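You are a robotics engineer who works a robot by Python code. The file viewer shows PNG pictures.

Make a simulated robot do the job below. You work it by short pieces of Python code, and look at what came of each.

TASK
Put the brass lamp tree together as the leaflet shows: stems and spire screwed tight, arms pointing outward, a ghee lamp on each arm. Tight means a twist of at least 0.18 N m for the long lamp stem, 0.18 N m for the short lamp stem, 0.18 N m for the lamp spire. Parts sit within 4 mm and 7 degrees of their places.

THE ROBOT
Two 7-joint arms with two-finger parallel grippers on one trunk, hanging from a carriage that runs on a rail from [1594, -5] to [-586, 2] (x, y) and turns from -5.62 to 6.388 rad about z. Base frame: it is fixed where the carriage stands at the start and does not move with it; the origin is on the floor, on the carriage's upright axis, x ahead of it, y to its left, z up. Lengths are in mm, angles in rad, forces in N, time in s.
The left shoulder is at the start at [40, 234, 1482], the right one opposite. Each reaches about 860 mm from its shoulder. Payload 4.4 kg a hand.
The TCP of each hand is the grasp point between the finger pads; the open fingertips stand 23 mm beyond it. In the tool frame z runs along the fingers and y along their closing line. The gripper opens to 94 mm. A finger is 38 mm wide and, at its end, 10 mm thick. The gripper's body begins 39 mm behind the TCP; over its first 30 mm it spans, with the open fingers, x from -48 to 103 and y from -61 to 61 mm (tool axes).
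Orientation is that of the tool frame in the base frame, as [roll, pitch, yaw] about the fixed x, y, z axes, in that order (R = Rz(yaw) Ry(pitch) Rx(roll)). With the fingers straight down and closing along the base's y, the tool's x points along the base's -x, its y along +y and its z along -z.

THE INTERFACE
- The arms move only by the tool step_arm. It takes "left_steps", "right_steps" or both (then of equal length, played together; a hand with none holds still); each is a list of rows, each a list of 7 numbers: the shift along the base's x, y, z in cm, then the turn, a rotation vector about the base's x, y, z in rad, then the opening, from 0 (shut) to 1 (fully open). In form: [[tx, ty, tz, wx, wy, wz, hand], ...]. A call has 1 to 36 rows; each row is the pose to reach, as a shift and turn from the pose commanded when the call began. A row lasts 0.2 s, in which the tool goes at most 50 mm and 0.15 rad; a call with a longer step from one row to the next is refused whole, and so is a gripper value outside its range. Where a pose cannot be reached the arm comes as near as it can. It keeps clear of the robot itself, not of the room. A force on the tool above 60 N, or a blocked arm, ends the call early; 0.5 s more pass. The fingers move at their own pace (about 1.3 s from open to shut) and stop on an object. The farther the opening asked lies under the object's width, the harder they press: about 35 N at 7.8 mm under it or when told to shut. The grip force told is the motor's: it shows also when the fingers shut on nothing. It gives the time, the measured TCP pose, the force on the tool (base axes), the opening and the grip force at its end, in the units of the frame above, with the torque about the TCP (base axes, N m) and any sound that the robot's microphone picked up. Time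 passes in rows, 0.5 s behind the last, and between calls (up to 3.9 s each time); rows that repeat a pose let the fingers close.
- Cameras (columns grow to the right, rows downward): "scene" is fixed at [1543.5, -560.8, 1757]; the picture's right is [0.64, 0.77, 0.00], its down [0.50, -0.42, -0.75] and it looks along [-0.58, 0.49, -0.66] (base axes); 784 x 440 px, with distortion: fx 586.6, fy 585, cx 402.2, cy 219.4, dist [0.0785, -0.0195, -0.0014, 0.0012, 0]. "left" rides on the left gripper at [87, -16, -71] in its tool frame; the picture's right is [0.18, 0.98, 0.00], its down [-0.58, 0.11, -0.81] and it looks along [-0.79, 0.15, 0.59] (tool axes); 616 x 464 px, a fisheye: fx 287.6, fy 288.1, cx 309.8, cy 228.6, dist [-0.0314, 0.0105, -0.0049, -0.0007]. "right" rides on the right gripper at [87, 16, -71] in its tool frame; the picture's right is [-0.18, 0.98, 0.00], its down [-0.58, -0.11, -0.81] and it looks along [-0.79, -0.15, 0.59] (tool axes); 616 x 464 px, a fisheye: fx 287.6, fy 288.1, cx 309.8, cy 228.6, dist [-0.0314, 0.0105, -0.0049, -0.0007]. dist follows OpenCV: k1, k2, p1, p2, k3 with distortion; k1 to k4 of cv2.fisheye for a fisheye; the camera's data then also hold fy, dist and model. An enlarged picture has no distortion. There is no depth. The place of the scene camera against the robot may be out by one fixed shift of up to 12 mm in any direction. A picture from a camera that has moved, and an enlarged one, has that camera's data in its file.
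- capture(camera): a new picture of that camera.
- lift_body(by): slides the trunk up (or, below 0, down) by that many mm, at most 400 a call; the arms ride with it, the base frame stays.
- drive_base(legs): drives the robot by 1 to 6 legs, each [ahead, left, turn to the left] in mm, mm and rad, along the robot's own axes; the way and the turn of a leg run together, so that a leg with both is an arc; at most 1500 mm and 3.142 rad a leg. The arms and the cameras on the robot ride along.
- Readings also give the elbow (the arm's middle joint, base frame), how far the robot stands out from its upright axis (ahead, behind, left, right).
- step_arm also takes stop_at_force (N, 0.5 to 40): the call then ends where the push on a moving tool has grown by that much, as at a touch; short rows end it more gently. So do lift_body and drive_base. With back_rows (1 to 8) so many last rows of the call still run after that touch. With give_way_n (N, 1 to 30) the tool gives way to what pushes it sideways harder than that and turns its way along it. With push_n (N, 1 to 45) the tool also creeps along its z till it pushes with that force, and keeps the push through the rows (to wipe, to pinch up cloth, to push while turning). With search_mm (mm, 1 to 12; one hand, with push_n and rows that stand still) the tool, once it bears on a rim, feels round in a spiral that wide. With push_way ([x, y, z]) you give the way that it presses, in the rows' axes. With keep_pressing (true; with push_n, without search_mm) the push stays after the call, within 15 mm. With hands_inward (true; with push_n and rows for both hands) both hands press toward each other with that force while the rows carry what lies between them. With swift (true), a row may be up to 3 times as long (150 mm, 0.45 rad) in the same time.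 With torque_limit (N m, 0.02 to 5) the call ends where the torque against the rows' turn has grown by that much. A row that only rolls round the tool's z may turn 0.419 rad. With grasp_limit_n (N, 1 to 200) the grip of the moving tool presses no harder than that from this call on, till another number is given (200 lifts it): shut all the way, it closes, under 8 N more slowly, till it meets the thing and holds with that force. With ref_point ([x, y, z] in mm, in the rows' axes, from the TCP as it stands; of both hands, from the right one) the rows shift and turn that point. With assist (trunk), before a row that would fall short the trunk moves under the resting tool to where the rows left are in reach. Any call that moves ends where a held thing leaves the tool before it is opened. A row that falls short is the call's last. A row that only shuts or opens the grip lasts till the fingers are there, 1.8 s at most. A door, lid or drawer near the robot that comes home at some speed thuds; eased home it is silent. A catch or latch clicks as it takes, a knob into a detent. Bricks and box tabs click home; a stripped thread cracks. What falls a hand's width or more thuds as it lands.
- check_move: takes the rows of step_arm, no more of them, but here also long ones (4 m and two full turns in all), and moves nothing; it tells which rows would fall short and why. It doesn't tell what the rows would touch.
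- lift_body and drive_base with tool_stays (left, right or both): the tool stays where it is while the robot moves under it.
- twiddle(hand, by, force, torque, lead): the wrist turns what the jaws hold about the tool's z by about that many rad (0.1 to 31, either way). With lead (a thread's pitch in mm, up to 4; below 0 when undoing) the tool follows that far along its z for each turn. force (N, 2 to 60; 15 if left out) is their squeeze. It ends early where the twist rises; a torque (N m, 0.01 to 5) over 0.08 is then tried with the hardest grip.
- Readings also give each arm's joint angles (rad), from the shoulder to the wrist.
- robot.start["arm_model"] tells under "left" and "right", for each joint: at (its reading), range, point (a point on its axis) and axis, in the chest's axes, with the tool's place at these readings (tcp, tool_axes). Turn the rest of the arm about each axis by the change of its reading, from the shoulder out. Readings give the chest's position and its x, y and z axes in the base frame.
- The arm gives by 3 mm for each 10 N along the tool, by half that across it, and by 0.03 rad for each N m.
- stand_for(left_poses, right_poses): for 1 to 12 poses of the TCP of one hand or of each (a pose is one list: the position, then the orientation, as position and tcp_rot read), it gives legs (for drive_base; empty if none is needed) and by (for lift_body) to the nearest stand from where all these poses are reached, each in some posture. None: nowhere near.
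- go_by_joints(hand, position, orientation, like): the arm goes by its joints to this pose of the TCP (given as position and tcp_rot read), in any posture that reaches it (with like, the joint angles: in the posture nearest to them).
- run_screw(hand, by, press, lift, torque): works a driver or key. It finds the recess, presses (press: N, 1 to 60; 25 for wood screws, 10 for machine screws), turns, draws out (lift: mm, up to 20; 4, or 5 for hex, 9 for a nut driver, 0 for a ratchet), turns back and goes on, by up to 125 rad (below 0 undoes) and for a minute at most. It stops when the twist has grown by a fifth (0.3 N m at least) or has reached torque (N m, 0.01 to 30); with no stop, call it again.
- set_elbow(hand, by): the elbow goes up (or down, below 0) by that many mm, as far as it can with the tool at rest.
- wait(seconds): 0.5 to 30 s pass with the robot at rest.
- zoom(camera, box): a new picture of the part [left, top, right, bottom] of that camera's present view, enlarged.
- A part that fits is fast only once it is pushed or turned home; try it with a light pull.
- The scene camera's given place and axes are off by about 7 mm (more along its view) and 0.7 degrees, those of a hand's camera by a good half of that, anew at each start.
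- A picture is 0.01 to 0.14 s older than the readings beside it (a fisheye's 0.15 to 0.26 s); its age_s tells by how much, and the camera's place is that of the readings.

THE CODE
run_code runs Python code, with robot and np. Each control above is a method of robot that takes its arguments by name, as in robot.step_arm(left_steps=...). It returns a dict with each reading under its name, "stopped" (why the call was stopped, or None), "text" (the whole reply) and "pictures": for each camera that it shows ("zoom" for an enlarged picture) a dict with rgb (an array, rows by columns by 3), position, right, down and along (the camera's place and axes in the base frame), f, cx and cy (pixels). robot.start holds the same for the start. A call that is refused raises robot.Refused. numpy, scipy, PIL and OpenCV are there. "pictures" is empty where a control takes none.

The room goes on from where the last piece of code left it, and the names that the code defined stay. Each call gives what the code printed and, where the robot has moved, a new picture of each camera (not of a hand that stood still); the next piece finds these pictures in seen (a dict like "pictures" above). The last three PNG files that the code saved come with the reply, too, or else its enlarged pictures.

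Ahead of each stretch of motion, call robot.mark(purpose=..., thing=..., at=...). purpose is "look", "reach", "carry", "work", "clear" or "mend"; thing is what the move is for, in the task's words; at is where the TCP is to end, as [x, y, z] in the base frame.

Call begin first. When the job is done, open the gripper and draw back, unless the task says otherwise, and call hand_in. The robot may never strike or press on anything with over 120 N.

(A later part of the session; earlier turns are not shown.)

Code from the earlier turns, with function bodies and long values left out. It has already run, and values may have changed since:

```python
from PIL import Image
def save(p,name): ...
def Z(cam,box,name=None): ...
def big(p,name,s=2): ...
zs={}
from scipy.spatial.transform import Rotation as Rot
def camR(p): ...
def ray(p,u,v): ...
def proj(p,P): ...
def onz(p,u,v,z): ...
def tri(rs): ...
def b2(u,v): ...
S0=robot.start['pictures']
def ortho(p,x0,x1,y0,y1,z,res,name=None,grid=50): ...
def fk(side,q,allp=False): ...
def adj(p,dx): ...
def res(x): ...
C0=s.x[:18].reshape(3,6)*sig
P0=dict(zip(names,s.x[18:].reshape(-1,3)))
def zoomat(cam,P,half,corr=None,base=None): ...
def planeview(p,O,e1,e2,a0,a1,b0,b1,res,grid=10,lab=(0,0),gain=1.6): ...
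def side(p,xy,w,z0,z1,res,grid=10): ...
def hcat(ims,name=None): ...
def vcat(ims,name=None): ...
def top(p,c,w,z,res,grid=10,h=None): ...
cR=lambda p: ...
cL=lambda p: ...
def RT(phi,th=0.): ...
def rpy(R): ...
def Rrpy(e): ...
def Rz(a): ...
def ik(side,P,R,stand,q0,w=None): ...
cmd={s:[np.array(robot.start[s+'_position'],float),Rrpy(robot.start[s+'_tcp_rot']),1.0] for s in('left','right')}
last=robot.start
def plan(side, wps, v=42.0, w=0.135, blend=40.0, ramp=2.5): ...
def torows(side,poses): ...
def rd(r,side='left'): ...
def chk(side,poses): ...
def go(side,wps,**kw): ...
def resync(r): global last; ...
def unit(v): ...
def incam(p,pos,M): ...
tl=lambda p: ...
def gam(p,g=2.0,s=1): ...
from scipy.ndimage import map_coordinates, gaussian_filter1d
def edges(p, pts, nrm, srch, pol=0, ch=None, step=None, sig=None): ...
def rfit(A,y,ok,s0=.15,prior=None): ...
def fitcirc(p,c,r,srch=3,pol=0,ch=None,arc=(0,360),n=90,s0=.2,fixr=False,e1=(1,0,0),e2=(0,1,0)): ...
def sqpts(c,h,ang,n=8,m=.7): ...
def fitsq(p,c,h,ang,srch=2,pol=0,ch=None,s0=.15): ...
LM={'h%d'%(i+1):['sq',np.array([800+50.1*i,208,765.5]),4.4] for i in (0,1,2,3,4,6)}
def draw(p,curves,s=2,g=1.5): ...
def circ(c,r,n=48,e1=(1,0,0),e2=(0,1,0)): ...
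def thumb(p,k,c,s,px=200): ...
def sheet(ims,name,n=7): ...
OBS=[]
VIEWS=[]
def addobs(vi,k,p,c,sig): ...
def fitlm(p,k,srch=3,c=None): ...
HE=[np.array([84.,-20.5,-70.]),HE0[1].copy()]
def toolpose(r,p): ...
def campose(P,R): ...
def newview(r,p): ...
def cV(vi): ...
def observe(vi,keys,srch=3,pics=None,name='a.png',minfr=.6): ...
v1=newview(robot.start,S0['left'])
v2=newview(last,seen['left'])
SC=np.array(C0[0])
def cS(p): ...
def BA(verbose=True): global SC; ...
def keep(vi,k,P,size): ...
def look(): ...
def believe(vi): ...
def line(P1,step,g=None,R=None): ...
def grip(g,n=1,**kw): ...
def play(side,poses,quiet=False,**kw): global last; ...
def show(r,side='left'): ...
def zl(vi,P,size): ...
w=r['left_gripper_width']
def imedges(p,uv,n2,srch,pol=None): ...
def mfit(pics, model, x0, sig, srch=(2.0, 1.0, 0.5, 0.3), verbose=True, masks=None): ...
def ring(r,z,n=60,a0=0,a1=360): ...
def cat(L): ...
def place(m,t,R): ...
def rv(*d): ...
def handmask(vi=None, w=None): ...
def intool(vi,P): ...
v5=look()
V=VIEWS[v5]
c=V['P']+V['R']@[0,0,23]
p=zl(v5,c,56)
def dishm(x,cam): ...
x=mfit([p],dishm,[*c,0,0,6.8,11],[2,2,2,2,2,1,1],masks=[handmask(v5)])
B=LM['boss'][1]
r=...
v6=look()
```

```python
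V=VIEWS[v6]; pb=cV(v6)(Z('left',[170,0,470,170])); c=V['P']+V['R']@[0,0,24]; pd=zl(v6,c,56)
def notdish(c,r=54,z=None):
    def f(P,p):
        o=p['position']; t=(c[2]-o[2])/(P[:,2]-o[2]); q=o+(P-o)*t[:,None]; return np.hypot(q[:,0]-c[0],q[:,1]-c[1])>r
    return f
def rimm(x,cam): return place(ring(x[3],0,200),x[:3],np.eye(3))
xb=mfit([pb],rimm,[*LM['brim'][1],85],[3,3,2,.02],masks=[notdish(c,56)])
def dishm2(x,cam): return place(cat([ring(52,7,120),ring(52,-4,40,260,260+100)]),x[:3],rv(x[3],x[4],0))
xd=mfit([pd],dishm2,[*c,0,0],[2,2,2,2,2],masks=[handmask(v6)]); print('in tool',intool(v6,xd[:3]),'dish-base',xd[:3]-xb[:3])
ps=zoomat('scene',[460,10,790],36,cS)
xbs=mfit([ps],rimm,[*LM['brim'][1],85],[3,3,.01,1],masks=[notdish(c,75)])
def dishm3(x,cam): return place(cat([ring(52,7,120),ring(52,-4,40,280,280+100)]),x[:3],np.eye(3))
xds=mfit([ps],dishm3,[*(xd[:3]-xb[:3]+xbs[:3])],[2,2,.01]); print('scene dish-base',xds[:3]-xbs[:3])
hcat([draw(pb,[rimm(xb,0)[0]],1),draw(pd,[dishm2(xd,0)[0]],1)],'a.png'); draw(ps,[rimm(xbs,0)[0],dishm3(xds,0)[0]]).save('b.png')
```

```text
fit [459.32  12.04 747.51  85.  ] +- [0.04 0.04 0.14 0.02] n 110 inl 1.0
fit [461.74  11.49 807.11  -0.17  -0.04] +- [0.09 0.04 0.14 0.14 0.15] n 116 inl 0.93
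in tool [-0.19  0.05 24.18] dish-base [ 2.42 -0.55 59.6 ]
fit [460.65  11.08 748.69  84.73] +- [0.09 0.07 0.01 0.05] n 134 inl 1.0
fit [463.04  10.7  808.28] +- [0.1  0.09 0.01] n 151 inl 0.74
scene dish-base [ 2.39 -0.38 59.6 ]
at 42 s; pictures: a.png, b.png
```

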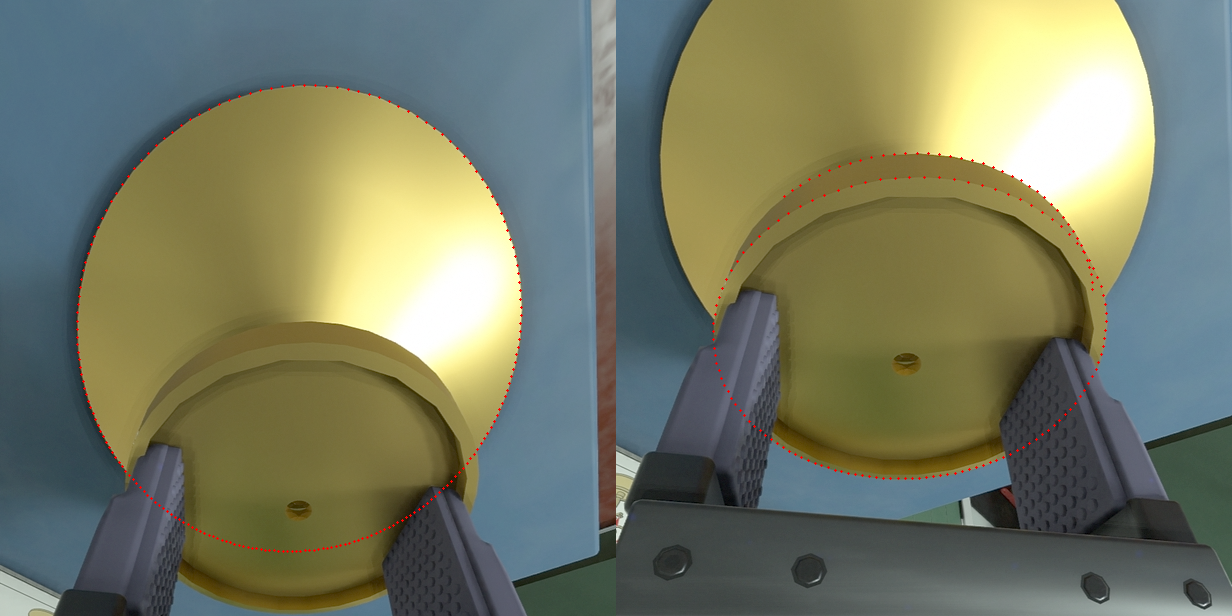

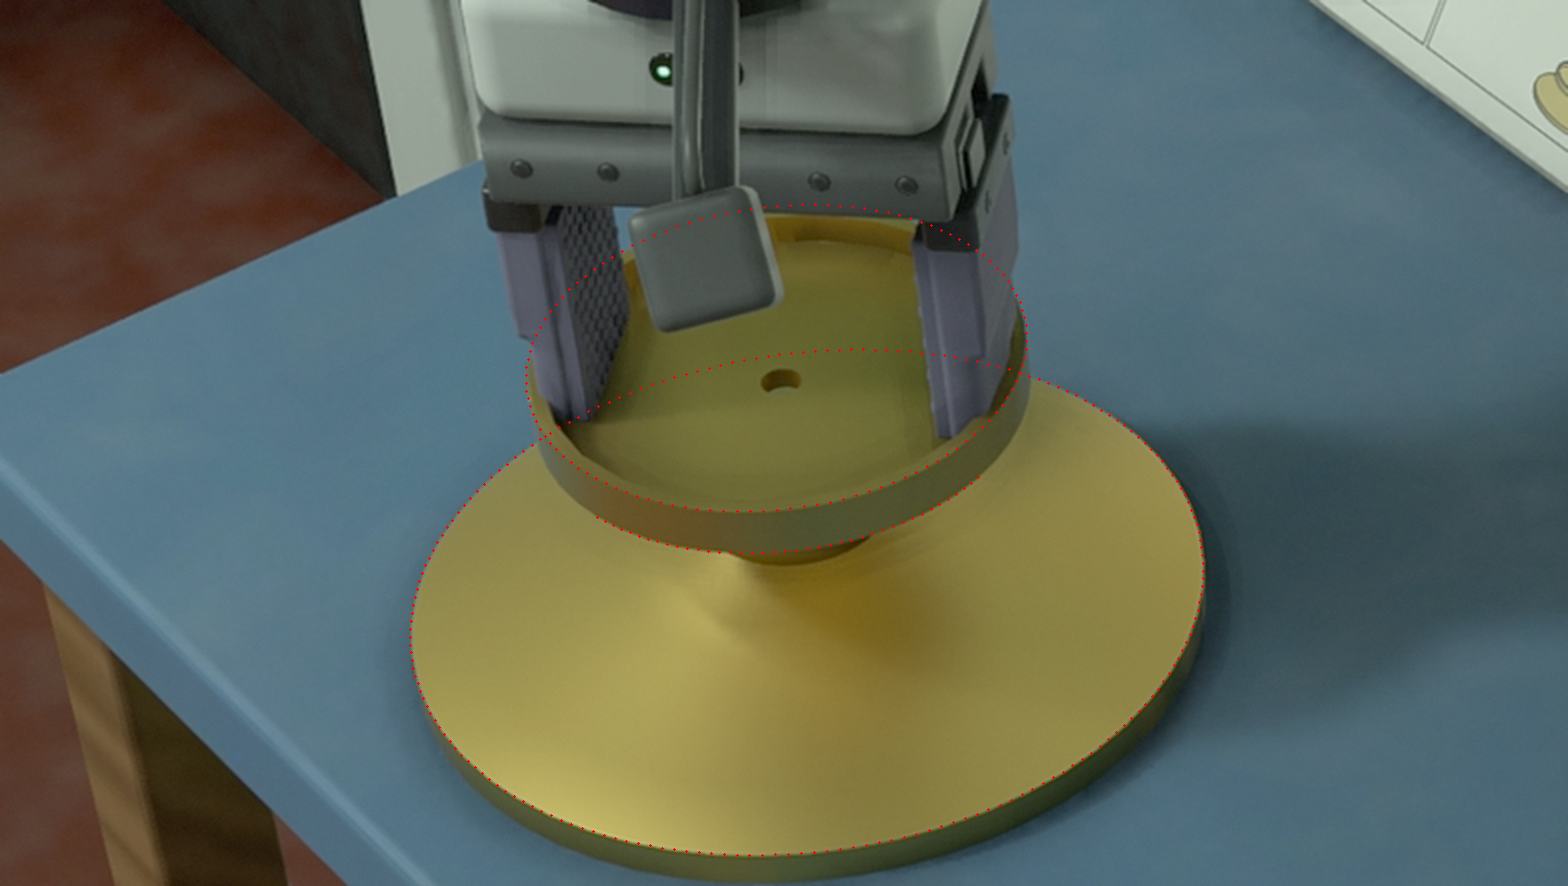

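```python
def rel(d,step=1.5,**kw): return play('left',line(cmd['left'][0]+np.array(d,float),step),**kw)
addobs(v6,'brim',pb,xb[:3],3e-4)
r=rel([-2.4,.5,-3],1.3)
v7=look(); V=VIEWS[v7]; pb=cV(v7)(Z('left',[170,0,470,170])); c=V['P']+V['R']@[0,0,24]; pd=zl(v7,c,56)
xb=mfit([pb],rimm,[*LM['brim'][1],85],[3,3,2,.02],masks=[notdish(c,56)])
xd=mfit([pd],dishm2,[*c,0,0],[2,2,2,2,2],masks=[handmask(v7)]); print('in tool',intool(v7,xd[:3]),'dish-base',xd[:3]-xb[:3])
addobs(v7,'brim',pb,xb[:3],3e-4); save(pd,'a.png')
```

```text
t 45.4   | [459.4  11.8 827.4] meas-cmd [ 1.23  0.12 -1.6 ] mrad [-2. -3. -1.] F [-0.1, 0.3, -2.0] T [0.01, 0.01, 0.0] w 72.1 gf 0.0 
    q [-0.895, 0.648, 0.293, 1.456, 0.949, -0.81, 0.346] el [575.1, -178.5, 1225.3]
fit [458.94  11.44 747.77  85.  ] +- [0.04 0.04 0.13 0.02] n 113 inl 1.0
fit [459.    11.51 804.12  -0.2   -0.06] +- [0.09 0.04 0.13 0.14 0.15] n 116 inl 0.93
in tool [-0.19  0.06 24.19] dish-base [ 0.06  0.07 56.36]
at 46 s; pictures: scene, left, a.png
```

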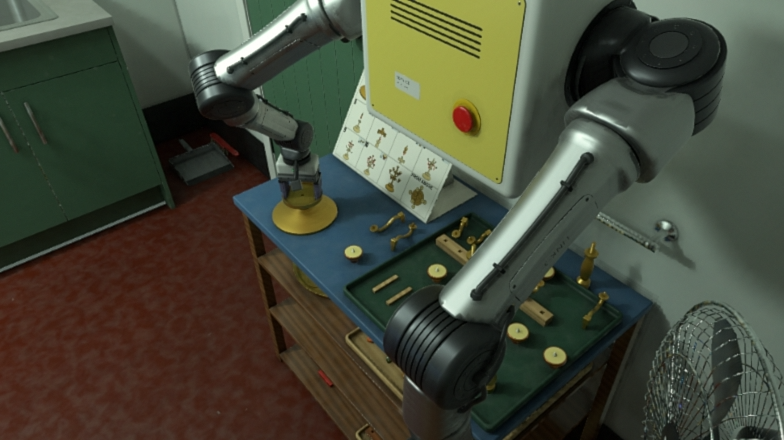

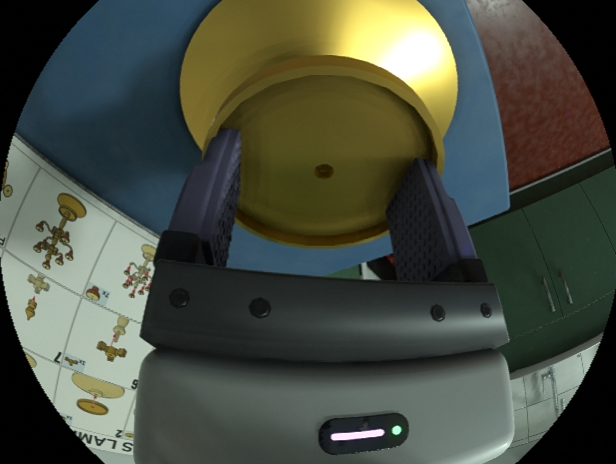

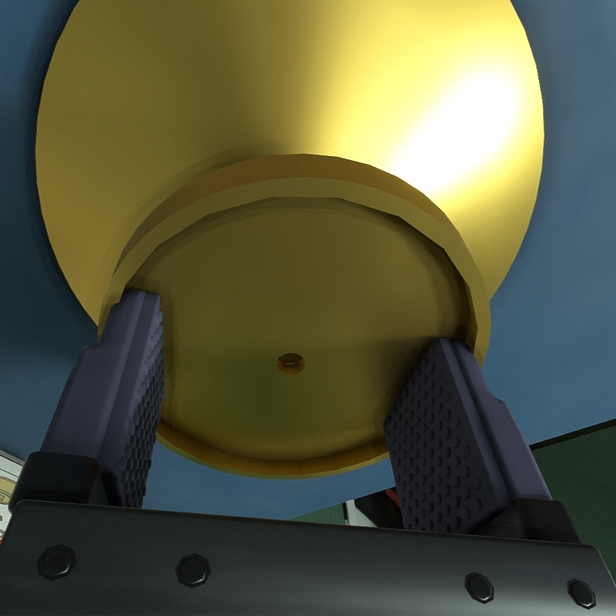

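```python
z0=cmd['left'][0][2]
r=rel([0,0,-21],1.0,stop_at_force=5); print('went',rd(r)[0][2]-VIEWS[v7]['P'][2])
```

```text
t 52.7 STOP: stopped in row 21 (left hand): the force on the tool changed by as much as was asked; the commanded pose now lies on the row's line, as far along as the tool got | [458.4  11.6 809.8] meas-cmd [ 0.23 -0.08  0.  ] mrad [-1. -3. -1.] F [-0.1, 0.4, 0.5] T [0.01, -0.03, 0.01] w 72.1 gf 0.1 
    q [-0.843, 0.639, 0.26, 1.386, 0.955, -0.787, 0.311] el [580.4, -169.7, 1217.2]
went -18.51721440755614
at 53 s; pictures: scene, left
```

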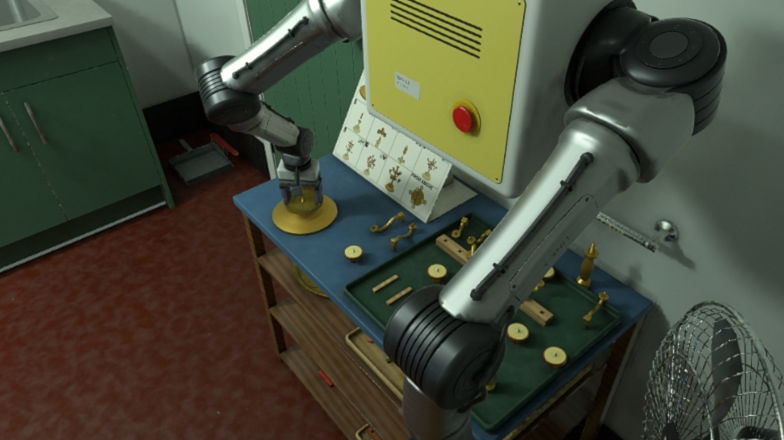

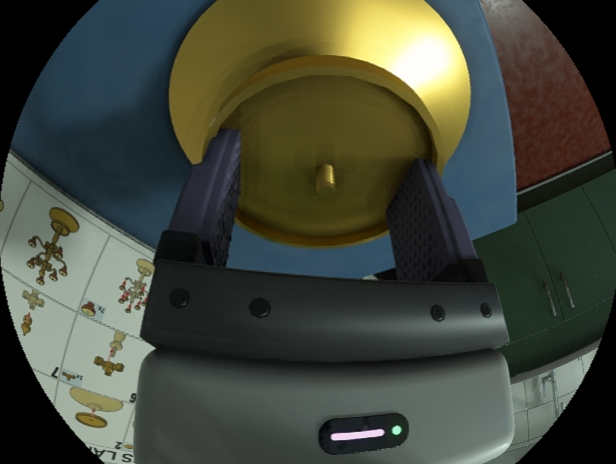

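```python
v8=look(); V=VIEWS[v8]; pb=cV(v8)(Z('left',[150,0,490,170])); c=V['P']+V['R']@[0,0,24]; pd=zl(v8,c,56)
xb=mfit([pb],rimm,[*LM['brim'][1],85],[3,3,2,.02],masks=[notdish(c,56)])
xd=mfit([pd],dishm2,[*c,0,0],[2,2,2,2,2],masks=[handmask(v8)]); print('dish-base',xd[:3]-xb[:3])
addobs(v8,'brim',pb,xb[:3],3e-4)
pst=zl(v8,xd[:3]+[0,0,6],12)
a=side(pst,xd,10,xd[2]-6,xd[2]+20,.035,2)
BA(); print({k:LM[k][1] for k in('brim','boss','lstop','sstop','hub4','hub3')})
p2=cV(v2)(VIEWS[v2]['base'])
im=gam(p2,1.6).crop((20,260,170,340)).resize((900,480),Image.LANCZOS)
hcat([a,im],'a.png')
# rail: rays of its upper and lower outline in the scene picture, cut with x=1100
def rayx(p,u,v): o,d=ray(p,u,v); return o,d
R_=cS(zs['R']); R2=cR(zs['R2'])
print(tri([ray(R_,*b2(1160,728)),ray(p2,42,291)]),tri([ray(R_,*b2(1210,642)),ray(p2,70,309)]))
```

```text
fit [460.74  12.26 751.16  85.  ] +- [0.05 0.07 0.18 0.02] n 122 inl 0.67
fit [458.04  11.65 786.18  -0.16   0.03] +- [0.1  0.04 0.15 0.14 0.15] n 115 inl 0.91
dish-base [-2.7  -0.62 35.01]
scene [ -4.2    0.87 -13.38  -0.55   9.88  -6.74] HE [ 82.72 -21.44 -68.85] +- [0.26 0.19 0.55] rot [-4.08 -3.39  6.89] +- [0.8  1.02 1.28] rms 0.31 worst [(1, 'lamp1', 0.7), (1, 'h7', 0.7), (0, 'lamp2', 0.5), (0, 'lamp1', 0.5)]
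 view 4 [828.61 -15.65 782.92] -reading [ 0.51 -0.35  0.92] -cam [-0.5   1.07 -0.3 ] -cmd [-0.44  0.25  0.92] rot [ 0.05  0.21 -0.24]
 view 6 [461.78  11.43 831.33] -reading [-0.72 -0.17  0.93] -cam [ 0.56  0.2  -0.87] -cmd [ 1.21  0.25 -0.67] rot [ 0.    0.02 -0.  ]
 view 7 [459.5   12.   828.29] -reading [0.1  0.2  0.89] -cam [ 0.68  0.9  -0.94] -cmd [ 1.33  0.32 -0.71] rot [ 0.13 -0.1   0.  ]
 view 8 [458.46  10.3  810.1 ] -reading [ 0.06 -1.3   0.3 ] -cam [ 0.46 -1.22 -0.9 ] -cmd [ 0.29 -1.38  0.3 ] rot [-0.17 -0.05 -0.01]
{'brim': array([459.99,  11.51, 748.79]), 'boss': array([460.05,  11.49, 782.57]), 'lstop': array([1091.82,  355.68,  844.3 ]), 'sstop': array([913.08, 173.56, 821.17]), 'hub4': array([951.36,   2.99, 764.19]), 'hub3': array([1060.94,    2.55,  764.18])}
(array([1208.13,  376.4 ,  929.32]), [0.9500630775294778, 0.9500630775296869]) (array([1190.69,  444.47,  926.48]), [2.122768839876471, 2.122768839876608])
at 55 s; pictures: a.png
```

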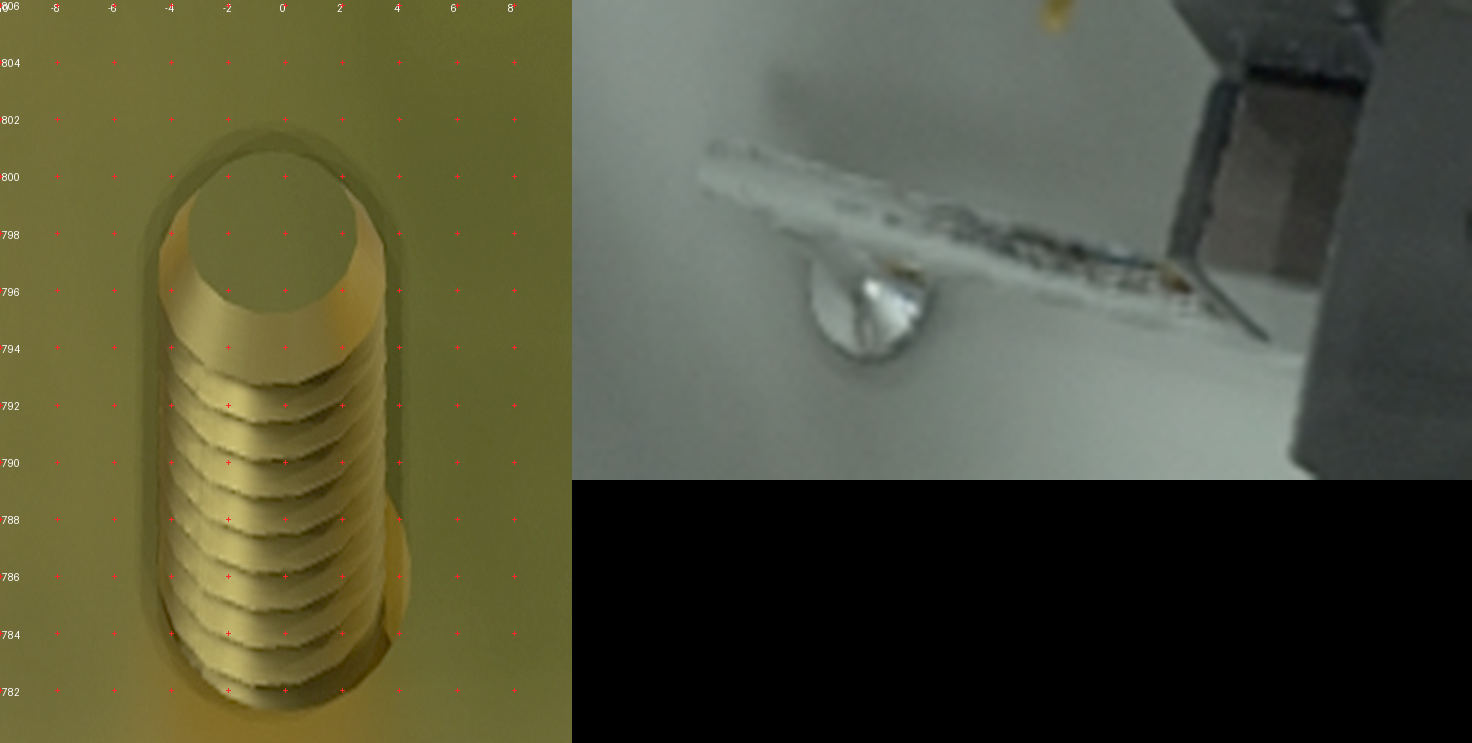

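```python
OBS[:]=[o for o in OBS if not(o[0]==v8)]
BA(0); print({k:LM[k][1] for k in('brim','boss','lstop','sstop','hub4','hub3')})
g=cS(zs['g2']); Pt,Rt=VIEWS[v1]['P'],VIEWS[v1]['R']
gt=incam(g,Rt.T@(g['position']-Pt),camR(g)@Rt)
ims=[planeview(gt,[0,y,0],[1,0,0],[0,0,-1],x0,x1,-30,130,.2,10,gain=2.0) for y,x0,x1 in((-34,50,130),(-50,-40,40),(-16,-70,10))]
ims.append(planeview(gt,[-48,0,0],[0,1,0],[0,0,-1],-40,40,-30,130,.2,10,gain=2.0))
hcat(ims,'a.png')
```

```text
{'brim': array([460.11,  11.21, 748.7 ]), 'boss': array([460.16,  11.21, 782.51]), 'lstop': array([1091.79,  355.72,  844.3 ]), 'sstop': array([913.12, 173.54, 821.13]), 'hub4': array([951.49,   2.99, 764.15]), 'hub3': array([1061.09,    2.6 ,  764.14])}
at 55 s; pictures: a.png
```

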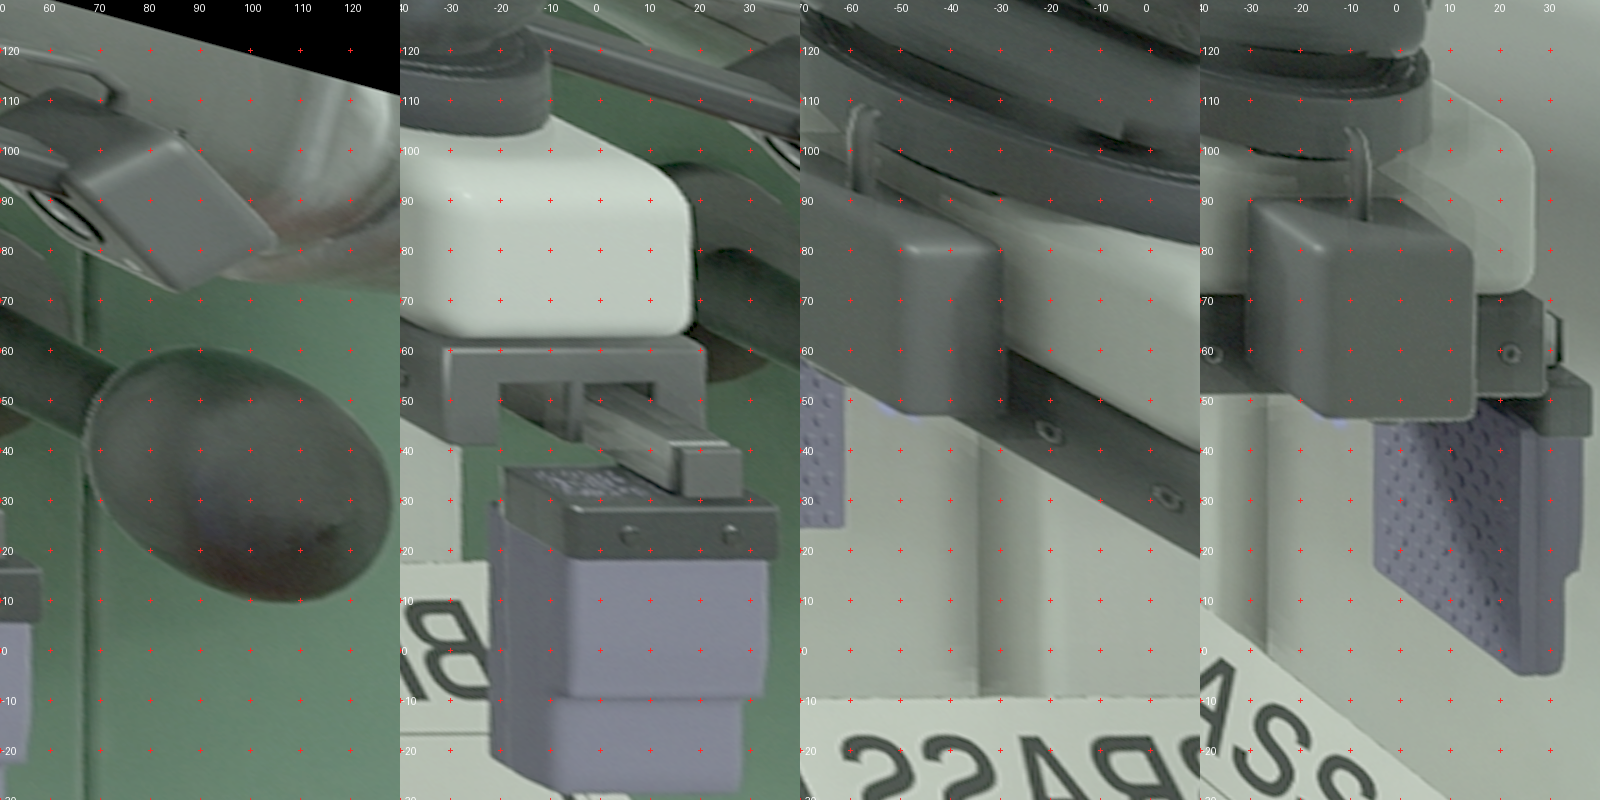

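```python
def lathe(prof,ds=2.5):
    out=[]
    for (r0,z0),(r1,z1) in zip(prof,prof[1:]):
        n=max(1,int(np.hypot(r1-r0,z1-z0)/ds))
        for t in np.linspace(0,1,n+1):
            r=r0+(r1-r0)*t; out.append(ring(r,z0+(z1-z0)*t,max(1,int(2*np.pi*r/ds)))[0])
    return np.concatenate(out)
def boxc(lo,hi,ds=2.5):
    g=np.stack(np.meshgrid(*[np.linspace(a,b,max(2,int((b-a)/ds)+1)) for a,b in zip(lo,hi)]),-1).reshape(-1,3)
    return g[((g==np.array(lo))|(g==np.array(hi))).any(1)]
def stemprof(L): return [(15,0),(15,16),(9,22),(13,22+(L-34)*.28),(13,22+(L-34)*.6),(9,L-12),(15,L-5),(15,L),(4,L),(4,L+30),(0,L+30)]
PROF={'ls':stemprof(105),'ss':stemprof(75),'spire':[(14,0),(14,16),(8,22),(16,32),(16,38),(5,54),(2,66),(0,66)],'lamp':[(10,0),(10,10),(16,14),(22,23),(22,30),(3.5,30),(0,39)],
'base':[(85,0),(85,8),(20,32),(20,42),(52,42),(52,53),(48,53),(48,46),(4,46),(4,58)]}
def tube(long):
    return np.array([(5,9),(20,14),(43,2),(65,1),(79,11),(81,18)] if long else [(5,9),(13,12),(26,2),(37,1),(46,10),(47,18)],float)
def armc(long):
    # origin: centre of the block's underside; x outward
    t=tube(long); S=81. if long else 47.; L=[boxc([-6,-6,0],[6,6,14]),boxc([-4,-4,-17],[4,4,0]),lathe([(3,18),(10,18),(10,20),(3,20),(3,31)])+[S,0,0]]
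    for a,b in zip(t,t[1:]):
        d=unit(b-a)
        for s in np.linspace(0,1,8):
            c=a+(b-a)*s; L.append(circ([c[0],0,c[1]],3.5,8,(0,1,0),(-d[1],0,d[0])))
    return np.concatenate(L)
def hubc(n):
    L=[lathe([(14,0),(14,18),(4,18)])]
    for k in range(n): L.append(np.r_[boxc([23.8,-7.2,0],[38.2,7.2,18]),boxc([13,-3,2],[24,3,16])]@Rz(2*np.pi*k/n).T)
    return np.concatenate(L)
def armR(az,pitch,roll=0): return Rz(np.radians(az))@rv(0,pitch,0)@rv(roll,0,0)
ZT,ZF=740.3,745.8
def cur(k):
    # carry the first estimates into the present frame
    o=C0[0]; P=P0[k]; cam=S0['scene']['position']; return Rot.from_rotvec(SC[3:]).as_matrix()@Rot.from_rotvec(o[3:]).as_matrix().T@(P-cam-o[:3])+cam+SC[:3]
P0['L4_blk']=np.array([1176.4,259.2,777.]); P0['L4_cup']=np.array([1164.,336,783.])
ARM={}
for k in('L1','L2','L3','L4','S1','S2','S3'):
    a,b=cur(k+'_blk'),cur(k+'_cup'); d=b-a; S=81 if k[0]=='L' else 47
    az=np.degrees(np.arctan2(d[1],d[0])); pit=np.degrees(np.arctan2(6,S)-np.arctan2(d[2],np.hypot(d[0],d[1])))
    ARM[k]=[*(a-armR(az,pit)@[0,0,14]),az,pit,0.]; print(k,np.round(ARM[k],1))
W={}
for k in ARM: W[k]=armc(k[0]=='L')@armR(*ARM[k][3:]).T+ARM[k][:3]
LM['lamp6'][1]=np.array([1189.5,127,775.5])
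for k in LM:
    if k.startswith('lamp'): W[k]=lathe(PROF['lamp'])+LM[k][1]-[0,0,30]
W['ls']=lathe(PROF['ls'])+[*LM['lstop'][1][:2],ZT]; W['ss']=lathe(PROF['ss'])+[*LM['sstop'][1][:2],ZF]; W['spire']=lathe(PROF['spire'])+[1140,-12,ZF]
W['hub4']=hubc(4)+[*LM['hub4'][1][:2],ZF]; W['hub3']=hubc(3)+[*LM['hub3'][1][:2],ZF]; W['base']=lathe(PROF['base'],4)+[460.1,11.3,ZT]
W['rack']=boxc([777,188,ZF],[1118,215,766],4)
W['trayrim']=np.concatenate([boxc(a,b,4) for a,b in(([755,-86,ZT],[1221,-79,762]),([755,328,ZT],[1221,337,762]),([755,-86,ZT],[763,337,762]),([1213,-86,ZT],[1221,337,762]))])
W['rail']=np.concatenate([circ([x,377,929],10,12,(0,1,0),(0,0,1)) for x in np.arange(600,1215,4)])
lf=np.stack(np.meshgrid(np.arange(278,702,4),np.linspace(0,1,70)),-1).reshape(-1,2); W['leaflet']=np.r_[np.c_[lf[:,0],226+150*lf[:,1],742+265*lf[:,1]],boxc([278,226,ZT],[702,415,ZT+3],8)]
def sdbox(q,lo,hi):
    d=np.maximum(np.array(lo)-q,q-np.array(hi)); return np.linalg.norm(np.maximum(d,0),axis=1)+np.minimum(d.max(1),0)
def handsd(q,w):
    h=w/2; a=np.c_[q[:,0],abs(q[:,1]),q[:,2]]; r=np.hypot(q[:,0],q[:,1])
    return {'finger':np.minimum(sdbox(a,[-19,h,3],[19,h+10,23]),sdbox(a,[-20,h,-39],[20,h+14,3])),'body':sdbox(q,[-27,-48,-92],[27,48,-39]),'box':sdbox(q,[-48,-16,-83],[-26,16,-45]),
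     'flange':sdbox(np.c_[r,0*r,q[:,2]],[-1,-1,-125],[42,1,-92]),'cam':np.minimum(np.linalg.norm(q-[97,-18,-80],axis=1)-23,sdbox(q,[30,-26,-110],[80,-4,-85])),'wrist':np.linalg.norm(q-[0,0,-162],axis=1)-66}
def clear(poses,skip=(),held=None,thr=12,world=None):
    from scipy.spatial import cKDTree
    Wd=world or W; res={}
    for i,(P,R,g) in enumerate(poses):
        for k,c in Wd.items():
            if k in skip: continue
            m=np.linalg.norm(c-P,axis=1)<260
            if not m.any(): continue
            q=(c[m]-P)@R; sd=handsd(q,g*94)
            if held is not None: sd['held']=cKDTree(held).query(q,distance_upper_bound=40)[0]
            for part,d in sd.items():
                v=d.min()
                if v<res.get((k,part),(1e9,))[0]: res[(k,part)]=(v,i)
        lo={'finger':min((P+R@[sx*19,sy*(g*47+10),23])[2] for sx in(-1,1) for sy in(-1,1)),'cam':(P+R@[97,-18,-80])[2]-23}
        if held is not None: lo['held']=(held@R.T+P)[:,2].min()
        for part,z in lo.items():
            v=z-(ZF if P[0]>735 else ZT)
            if v<res.get(('floor',part),(1e9,))[0]: res[('floor',part)]=(v,i)
    print('  clearances:',[(k,p,round(float(v),1),i) for (k,p),(v,i) in sorted(res.items(),key=lambda t:t[1][0]) if v<thr],'rows',len(poses))
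ls=LM['lstop'][1]; Rg=RT(-90,45); Pg=np.array([ls[0],ls[1]-13,806.]); Ppre=Pg-45*Rg[:,2]
clear([(Pg,Rg,.5)],thr=25); clear([(Pg,Rg,.277)],thr=10)
wps=[dict(P=cmd['left'][0]+[0,0,60],g=.6),dict(P=[800,110,915],R=RT(-75,10)),dict(P=Ppre+[0,-45,50],R=Rg,g=.55),dict(P=Ppre,v=20)]
c0=list(cmd['left']); cmd['left'][2]=.66; ps=plan('left',wps); clear(ps,thr=30); print(chk('left',ps)); cmd['left']=c0
```

```text
L1 [644.7 191.4 747.4 -99.2  12.    0. ]
L2 [710.7 107.5 749.5 103.6  13.    0. ]
L3 [968.8 292.2 754.  124.2  -0.2   0. ]
L4 [1167.3  261.1  753.2   99.1   -0.3    0. ]
S1 [770.4 297.7 755.  -71.5  24.5   0. ]
S2 [ 846.3  308.9  754.  -112.2   23.2    0. ]
S3 [1041.   210.6  756.3   89.4    0.7    0. ]
  clearances: [('rack', 'cam', 5.1, 0), ('ls', 'box', 7.2, 0), ('ls', 'body', 9.8, 0), ('ls', 'finger', 10.5, 0), ('trayrim', 'finger', 16.7, 0), ('L4', 'finger', 19.7, 0)] rows 1
  clearances: [('ls', 'finger', 0.0, 0), ('rack', 'cam', 5.1, 0), ('ls', 'box', 7.2, 0), ('ls', 'body', 9.8, 0)] rows 1
  clearances: [('base', 'finger', 2.8, 0), ('ls', 'finger', 15.9, 22), ('ss', 'finger', 20.6, 14)] rows 23
every row is in reach
at 58 s; pictures: scene
```

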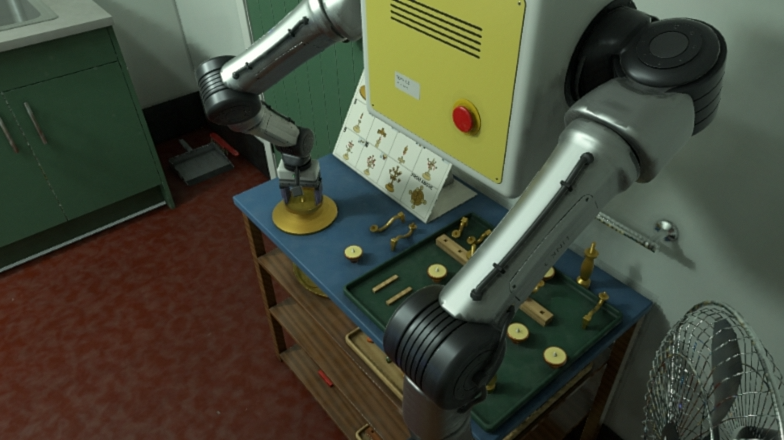

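```python
def cur(k):
    o,d=ray(adj(S0['scene'],C0[0]),*proj(adj(S0['scene'],C0[0]),P0[k])); return onz(cS(S0['scene']),*proj(adj(S0['scene'],C0[0]),P0[k]),P0[k][2]+.5)
for k in ARM:
    a,b=cur(k+'_blk'),cur(k+'_cup'); d=b-a; S=81 if k[0]=='L' else 47
    az=np.degrees(np.arctan2(d[1],d[0])); pit=np.degrees(np.arctan2(6,S)-np.arctan2(d[2],np.hypot(d[0],d[1])))
    ARM[k]=[*(a-armR(az,pit)@[0,0,14]),az,pit,0.]; print(k,np.round(ARM[k],1)); W[k]=armc(k[0]=='L')@armR(*ARM[k][3:]).T+ARM[k][:3]
def move(wps,pre=None,skip=(),held=None,thr=12,minclear=None,dry=False,**kw):
    pk={k:kw.pop(k) for k in('v','w','blend','ramp') if k in kw}
    c0=list(cmd['left']); ps0=[]
    if pre is not None: ps0=[(c0[0],c0[1],pre)]; cmd['left']=[c0[0],c0[1],pre]
    ps=ps0+plan('left',wps,**pk); cmd['left']=c0
    clear(ps,skip,held,thr); t=chk('left',ps)
    if 'every row is in reach' not in t: raise RuntimeError(t)
    if dry: return ps
    return play('left',ps,**kw)
believe(v7); cmd['left'][0]=np.array([459.2,11.7,809.8])
Rg=RT(-90,43); Pg=np.array([ls[0],ls[1]-13.5,806.]); Ppre=Pg-45*Rg[:,2]; clear([(Pg,Rg,.5)],thr=20)
robot.mark(purpose='reach',thing='long lamp stem',at=[float(x) for x in Pg])
r=move([dict(P=cmd['left'][0]+[0,0,60],g=.6),dict(P=[800,110,925],R=RT(-75,10)),dict(P=Ppre+[0,-45,50],R=Rg,g=.55),dict(P=Ppre,v=20)],pre=.66)
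v9=look()
```

```text
L1 [652.6 184.8 756.1 -99.1  11.9   0. ]
L2 [718.5 101.3 758.6 103.8  13.2   0. ]
L3 [974.5 283.9 763.5 124.2  -0.    0. ]
L4 [1171.2  252.5  763.5   99.2   -0.2    0. ]
S1 [777.4 290.  763.9 -71.5  24.4   0. ]
S2 [ 852.9  301.   763.1 -112.3   23.3    0. ]
S3 [1046.2  202.7  766.3   89.5    0.8    0. ]
  clearances: [('ls', 'box', 5.4, 0), ('ls', 'body', 9.2, 0), ('rack', 'cam', 9.4, 0), ('ls', 'finger', 10.5, 0), ('trayrim', 'finger', 15.9, 0)] rows 1
  clearances: [('base', 'finger', 0.4, 0)] rows 24
t 64.4   | [1089.8  311.6  838.8] meas-cmd [-1.99  0.07 -0.11] mrad [ 5. -3.  1.] F [0.6, 0.9, -1.5] T [0.01, 0.0, 0.0] w 51.7 gf 0.0 
    q [-0.229, -0.148, -0.688, 1.382, -0.942, -0.81, 1.073] el [881.0, -25.9, 1070.7]
at 64 s; pictures: scene, left
```

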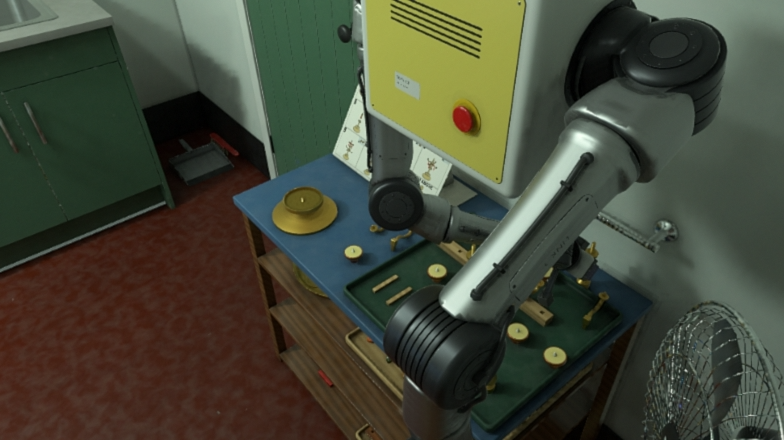

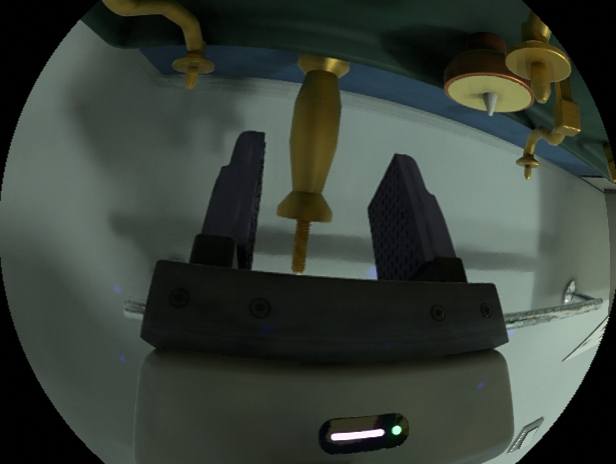

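```python
pl=zl(v9,[ls[0],ls[1],812],72)
a=side(pl,ls,25,735,885,.16,5)
for k,P,s in(('L4',[1164,305,775],50),('L3',[955,315,775],50),('S3',[1047,240,785],25)): keep(v9,k,P,s)
observe(v9,['lampB'],2.5,name=None)
hcat([a,gam(pl,1.5).resize((900,900))],'a.png')
print(VIEWS[v9]['P'],VIEWS[v9]['P1'],VIEWS[v9]['P2'])
```

```text
lampB [0.09 1.57 0.  ] 20.2 0.96 0.11 
[1090.26  311.37  839.24] [1089.8  311.6  838.8] [1090.72  311.13  839.68]
at 64 s; pictures: a.png
```

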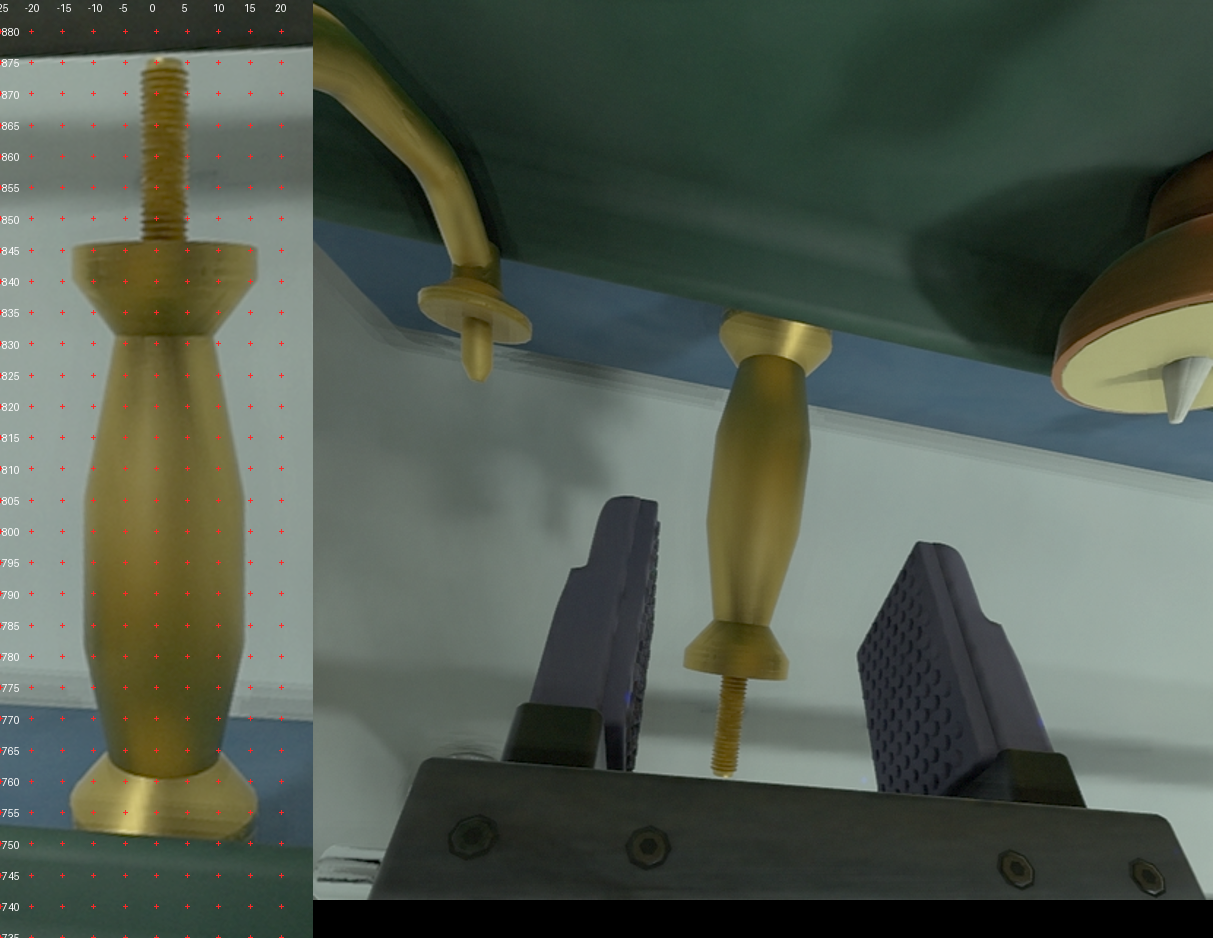

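```python
def sil(prof,cam,ds=1.5,trim=.12):
    # silhouette of a turned part, camera given in the part's frame
    P=[];T=[]; a0=np.arctan2(cam[1],cam[0]); rc=np.hypot(cam[0],cam[1])
    for (r0,z0),(r1,z1) in zip(prof,prof[1:]):
        L=np.hypot(r1-r0,z1-z0); nr,nz=(z1-z0)/L,-(r1-r0)/L
        if abs(nr)<1e-6: continue
        c=np.clip((nr*r0-nz*(cam[2]-z0))/(nr*rc),-1,1); n=max(2,int(L/ds))
        for sg in(1,-1):
            a=a0+sg*np.arccos(c); e=np.array([np.cos(a),np.sin(a),0])
            for t in np.linspace(trim,1-trim,n): P.append(e*(r0+(r1-r0)*t)+[0,0,z0+(z1-z0)*t]); T.append(unit(e*(r1-r0)+[0,0,z1-z0]))
    return np.array(P),np.array(T)
def nearring(r,z,cam,half=75,n=30,far=False):
    a0=np.degrees(np.arctan2(cam[1],cam[0]))+(180 if far else 0); return ring(r,z,n,a0-half,a0+half)
def stemprof(L):
    return [(15,0),(15,16),(9,23),(13,41),(13,65),(8,91),(15,100),(15,105),(4,105),(4,135),(0,135)] if L==105 else [(15,0),(15,16),(9,22),(13,34),(13,47),(8,61),(15,70),(15,75),(4,75),(4,105),(0,105)]
PROF['ls']=stemprof(105); PROF['ss']=stemprof(75)
def lsm(x,cam):
    R=rv(x[3],x[4],0); c=R.T@(cam-x[:3]); pr=PROF['ls']
    return place(cat([sil(pr[1:8],c),nearring(15,105,c),nearring(15,16,c),nearring(8,91,c,60,10)]),x[:3],R)
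x=mfit([pl],lsm,[ls[0]+1.3,ls[1],740.5,0,0],[2,3,2,.1,.1],masks=[handmask(v9)])
draw(pl,[lsm(x,pl['position'])[0]]).save('a.png')
```

```text
fit [1092.58  358.88  740.44   -0.01    0.04] +- [0.09 0.26 0.06 0.1  0.07] n 192 inl 0.86
at 64 s; pictures: a.png
```

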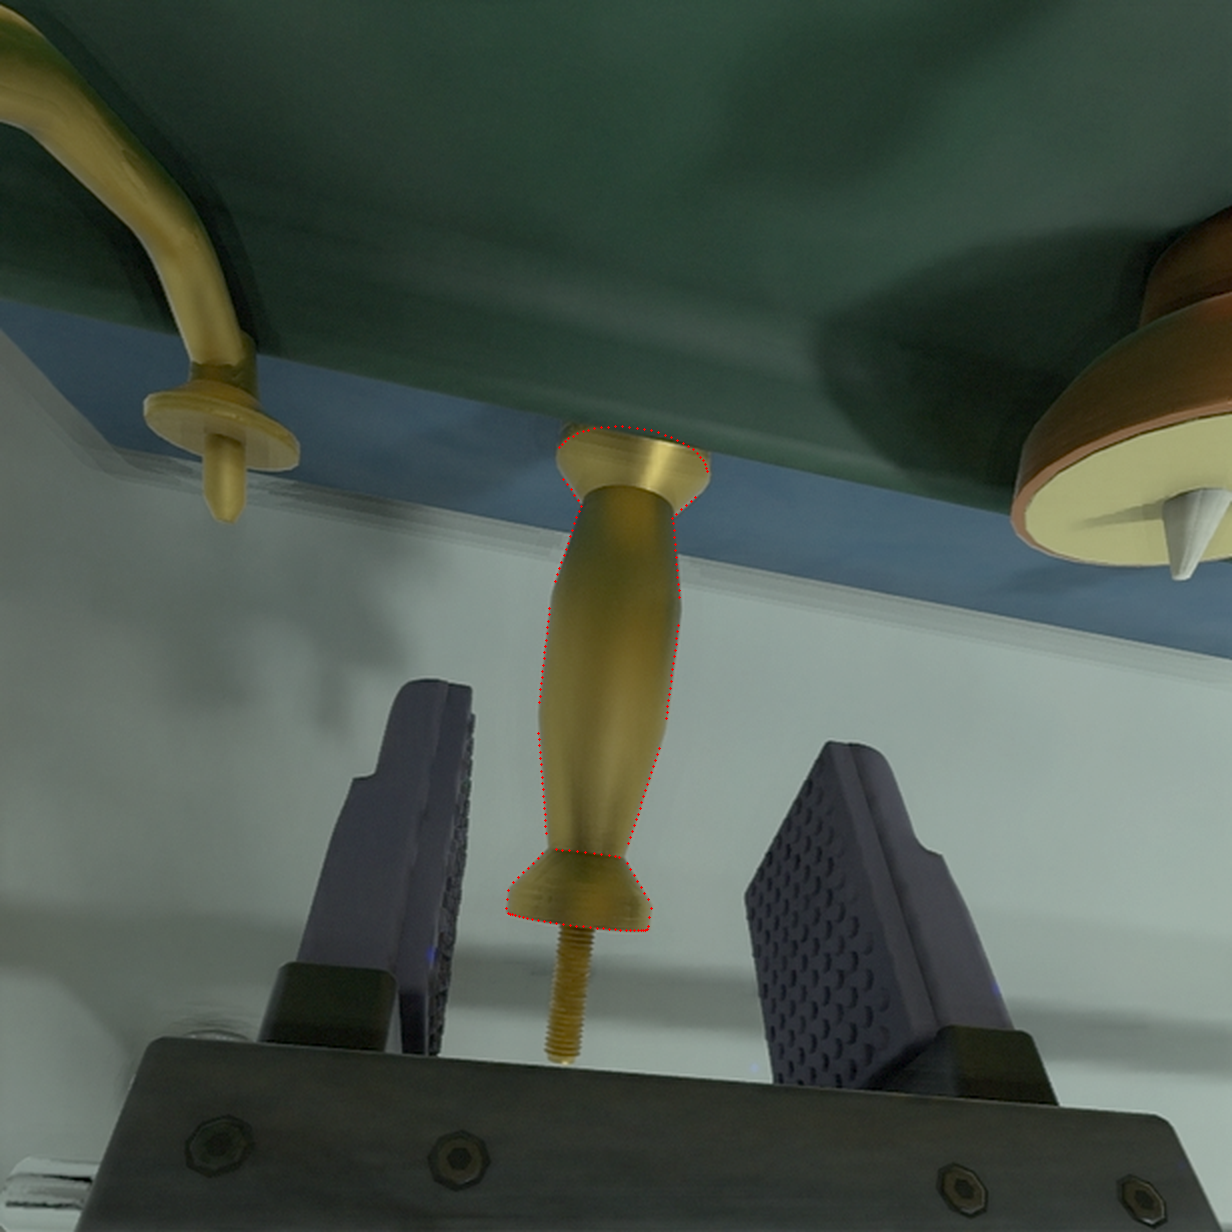

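```python
believe(v9)
lsP=np.array([1092.6,357.5,740.4]); W['ls']=lathe(PROF['ls'])+lsP; Pg=lsP+[0,-14,65.5]
r=move([dict(P=Pg,R=Rg,g=.46,v=14)])
r=grip(0)
v10=look(); pl=zl(v10,lsP+[0,0,65],62)
x=mfit([pl],lsm,[*lsP,0,0],[2,3,2,2,2],masks=[handmask(v10)]); draw(pl,[lsm(x,pl['position'])[0]]).save('a.png')
print(intool(v10,x[:3]))
```

```text
clearances: [('ls', 'box', 5.9, 4), ('ls', 'finger', 8.6, 4), ('rack', 'cam', 9.4, 4), ('ls', 'body', 9.4, 4)] rows 5
t 66.2   | [1093.6  343.1  805.9] meas-cmd [ 1.  -0.4  0. ] mrad [-3. -3.  4.] F [-0.4, -0.2, 0.1] T [-0.01, -0.02, 0.01] w 47.8 gf 0.0 
    q [-0.108, -0.176, -0.675, 1.173, -0.951, -0.75, 1.173] el [890.5, 18.8, 1072.9]
t 67.0   | [1093.5  343.1  805.8] meas-cmd [ 0.9 -0.4 -0.1] mrad [-5. -3.  4.] F [-0.5, -0.4, 0.7] T [0.02, 0.02, -0.01] w 25.3 gf 35.4 
    q [-0.108, -0.176, -0.675, 1.173, -0.953, -0.75, 1.173] el [890.5, 18.8, 1072.9]
    {'left_mean force': [-0.23, 0.06, -0.08], 'right_mean force': [-0.08, -0.2, 0.03]}
fit [1093.14  357.64  741.85    1.19    0.62] +- [0.23 1.12 0.31 0.83 0.24] n 92 inl 0.8
[33.59  0.27 57.68]
at 67 s; pictures: scene, left, a.png
```

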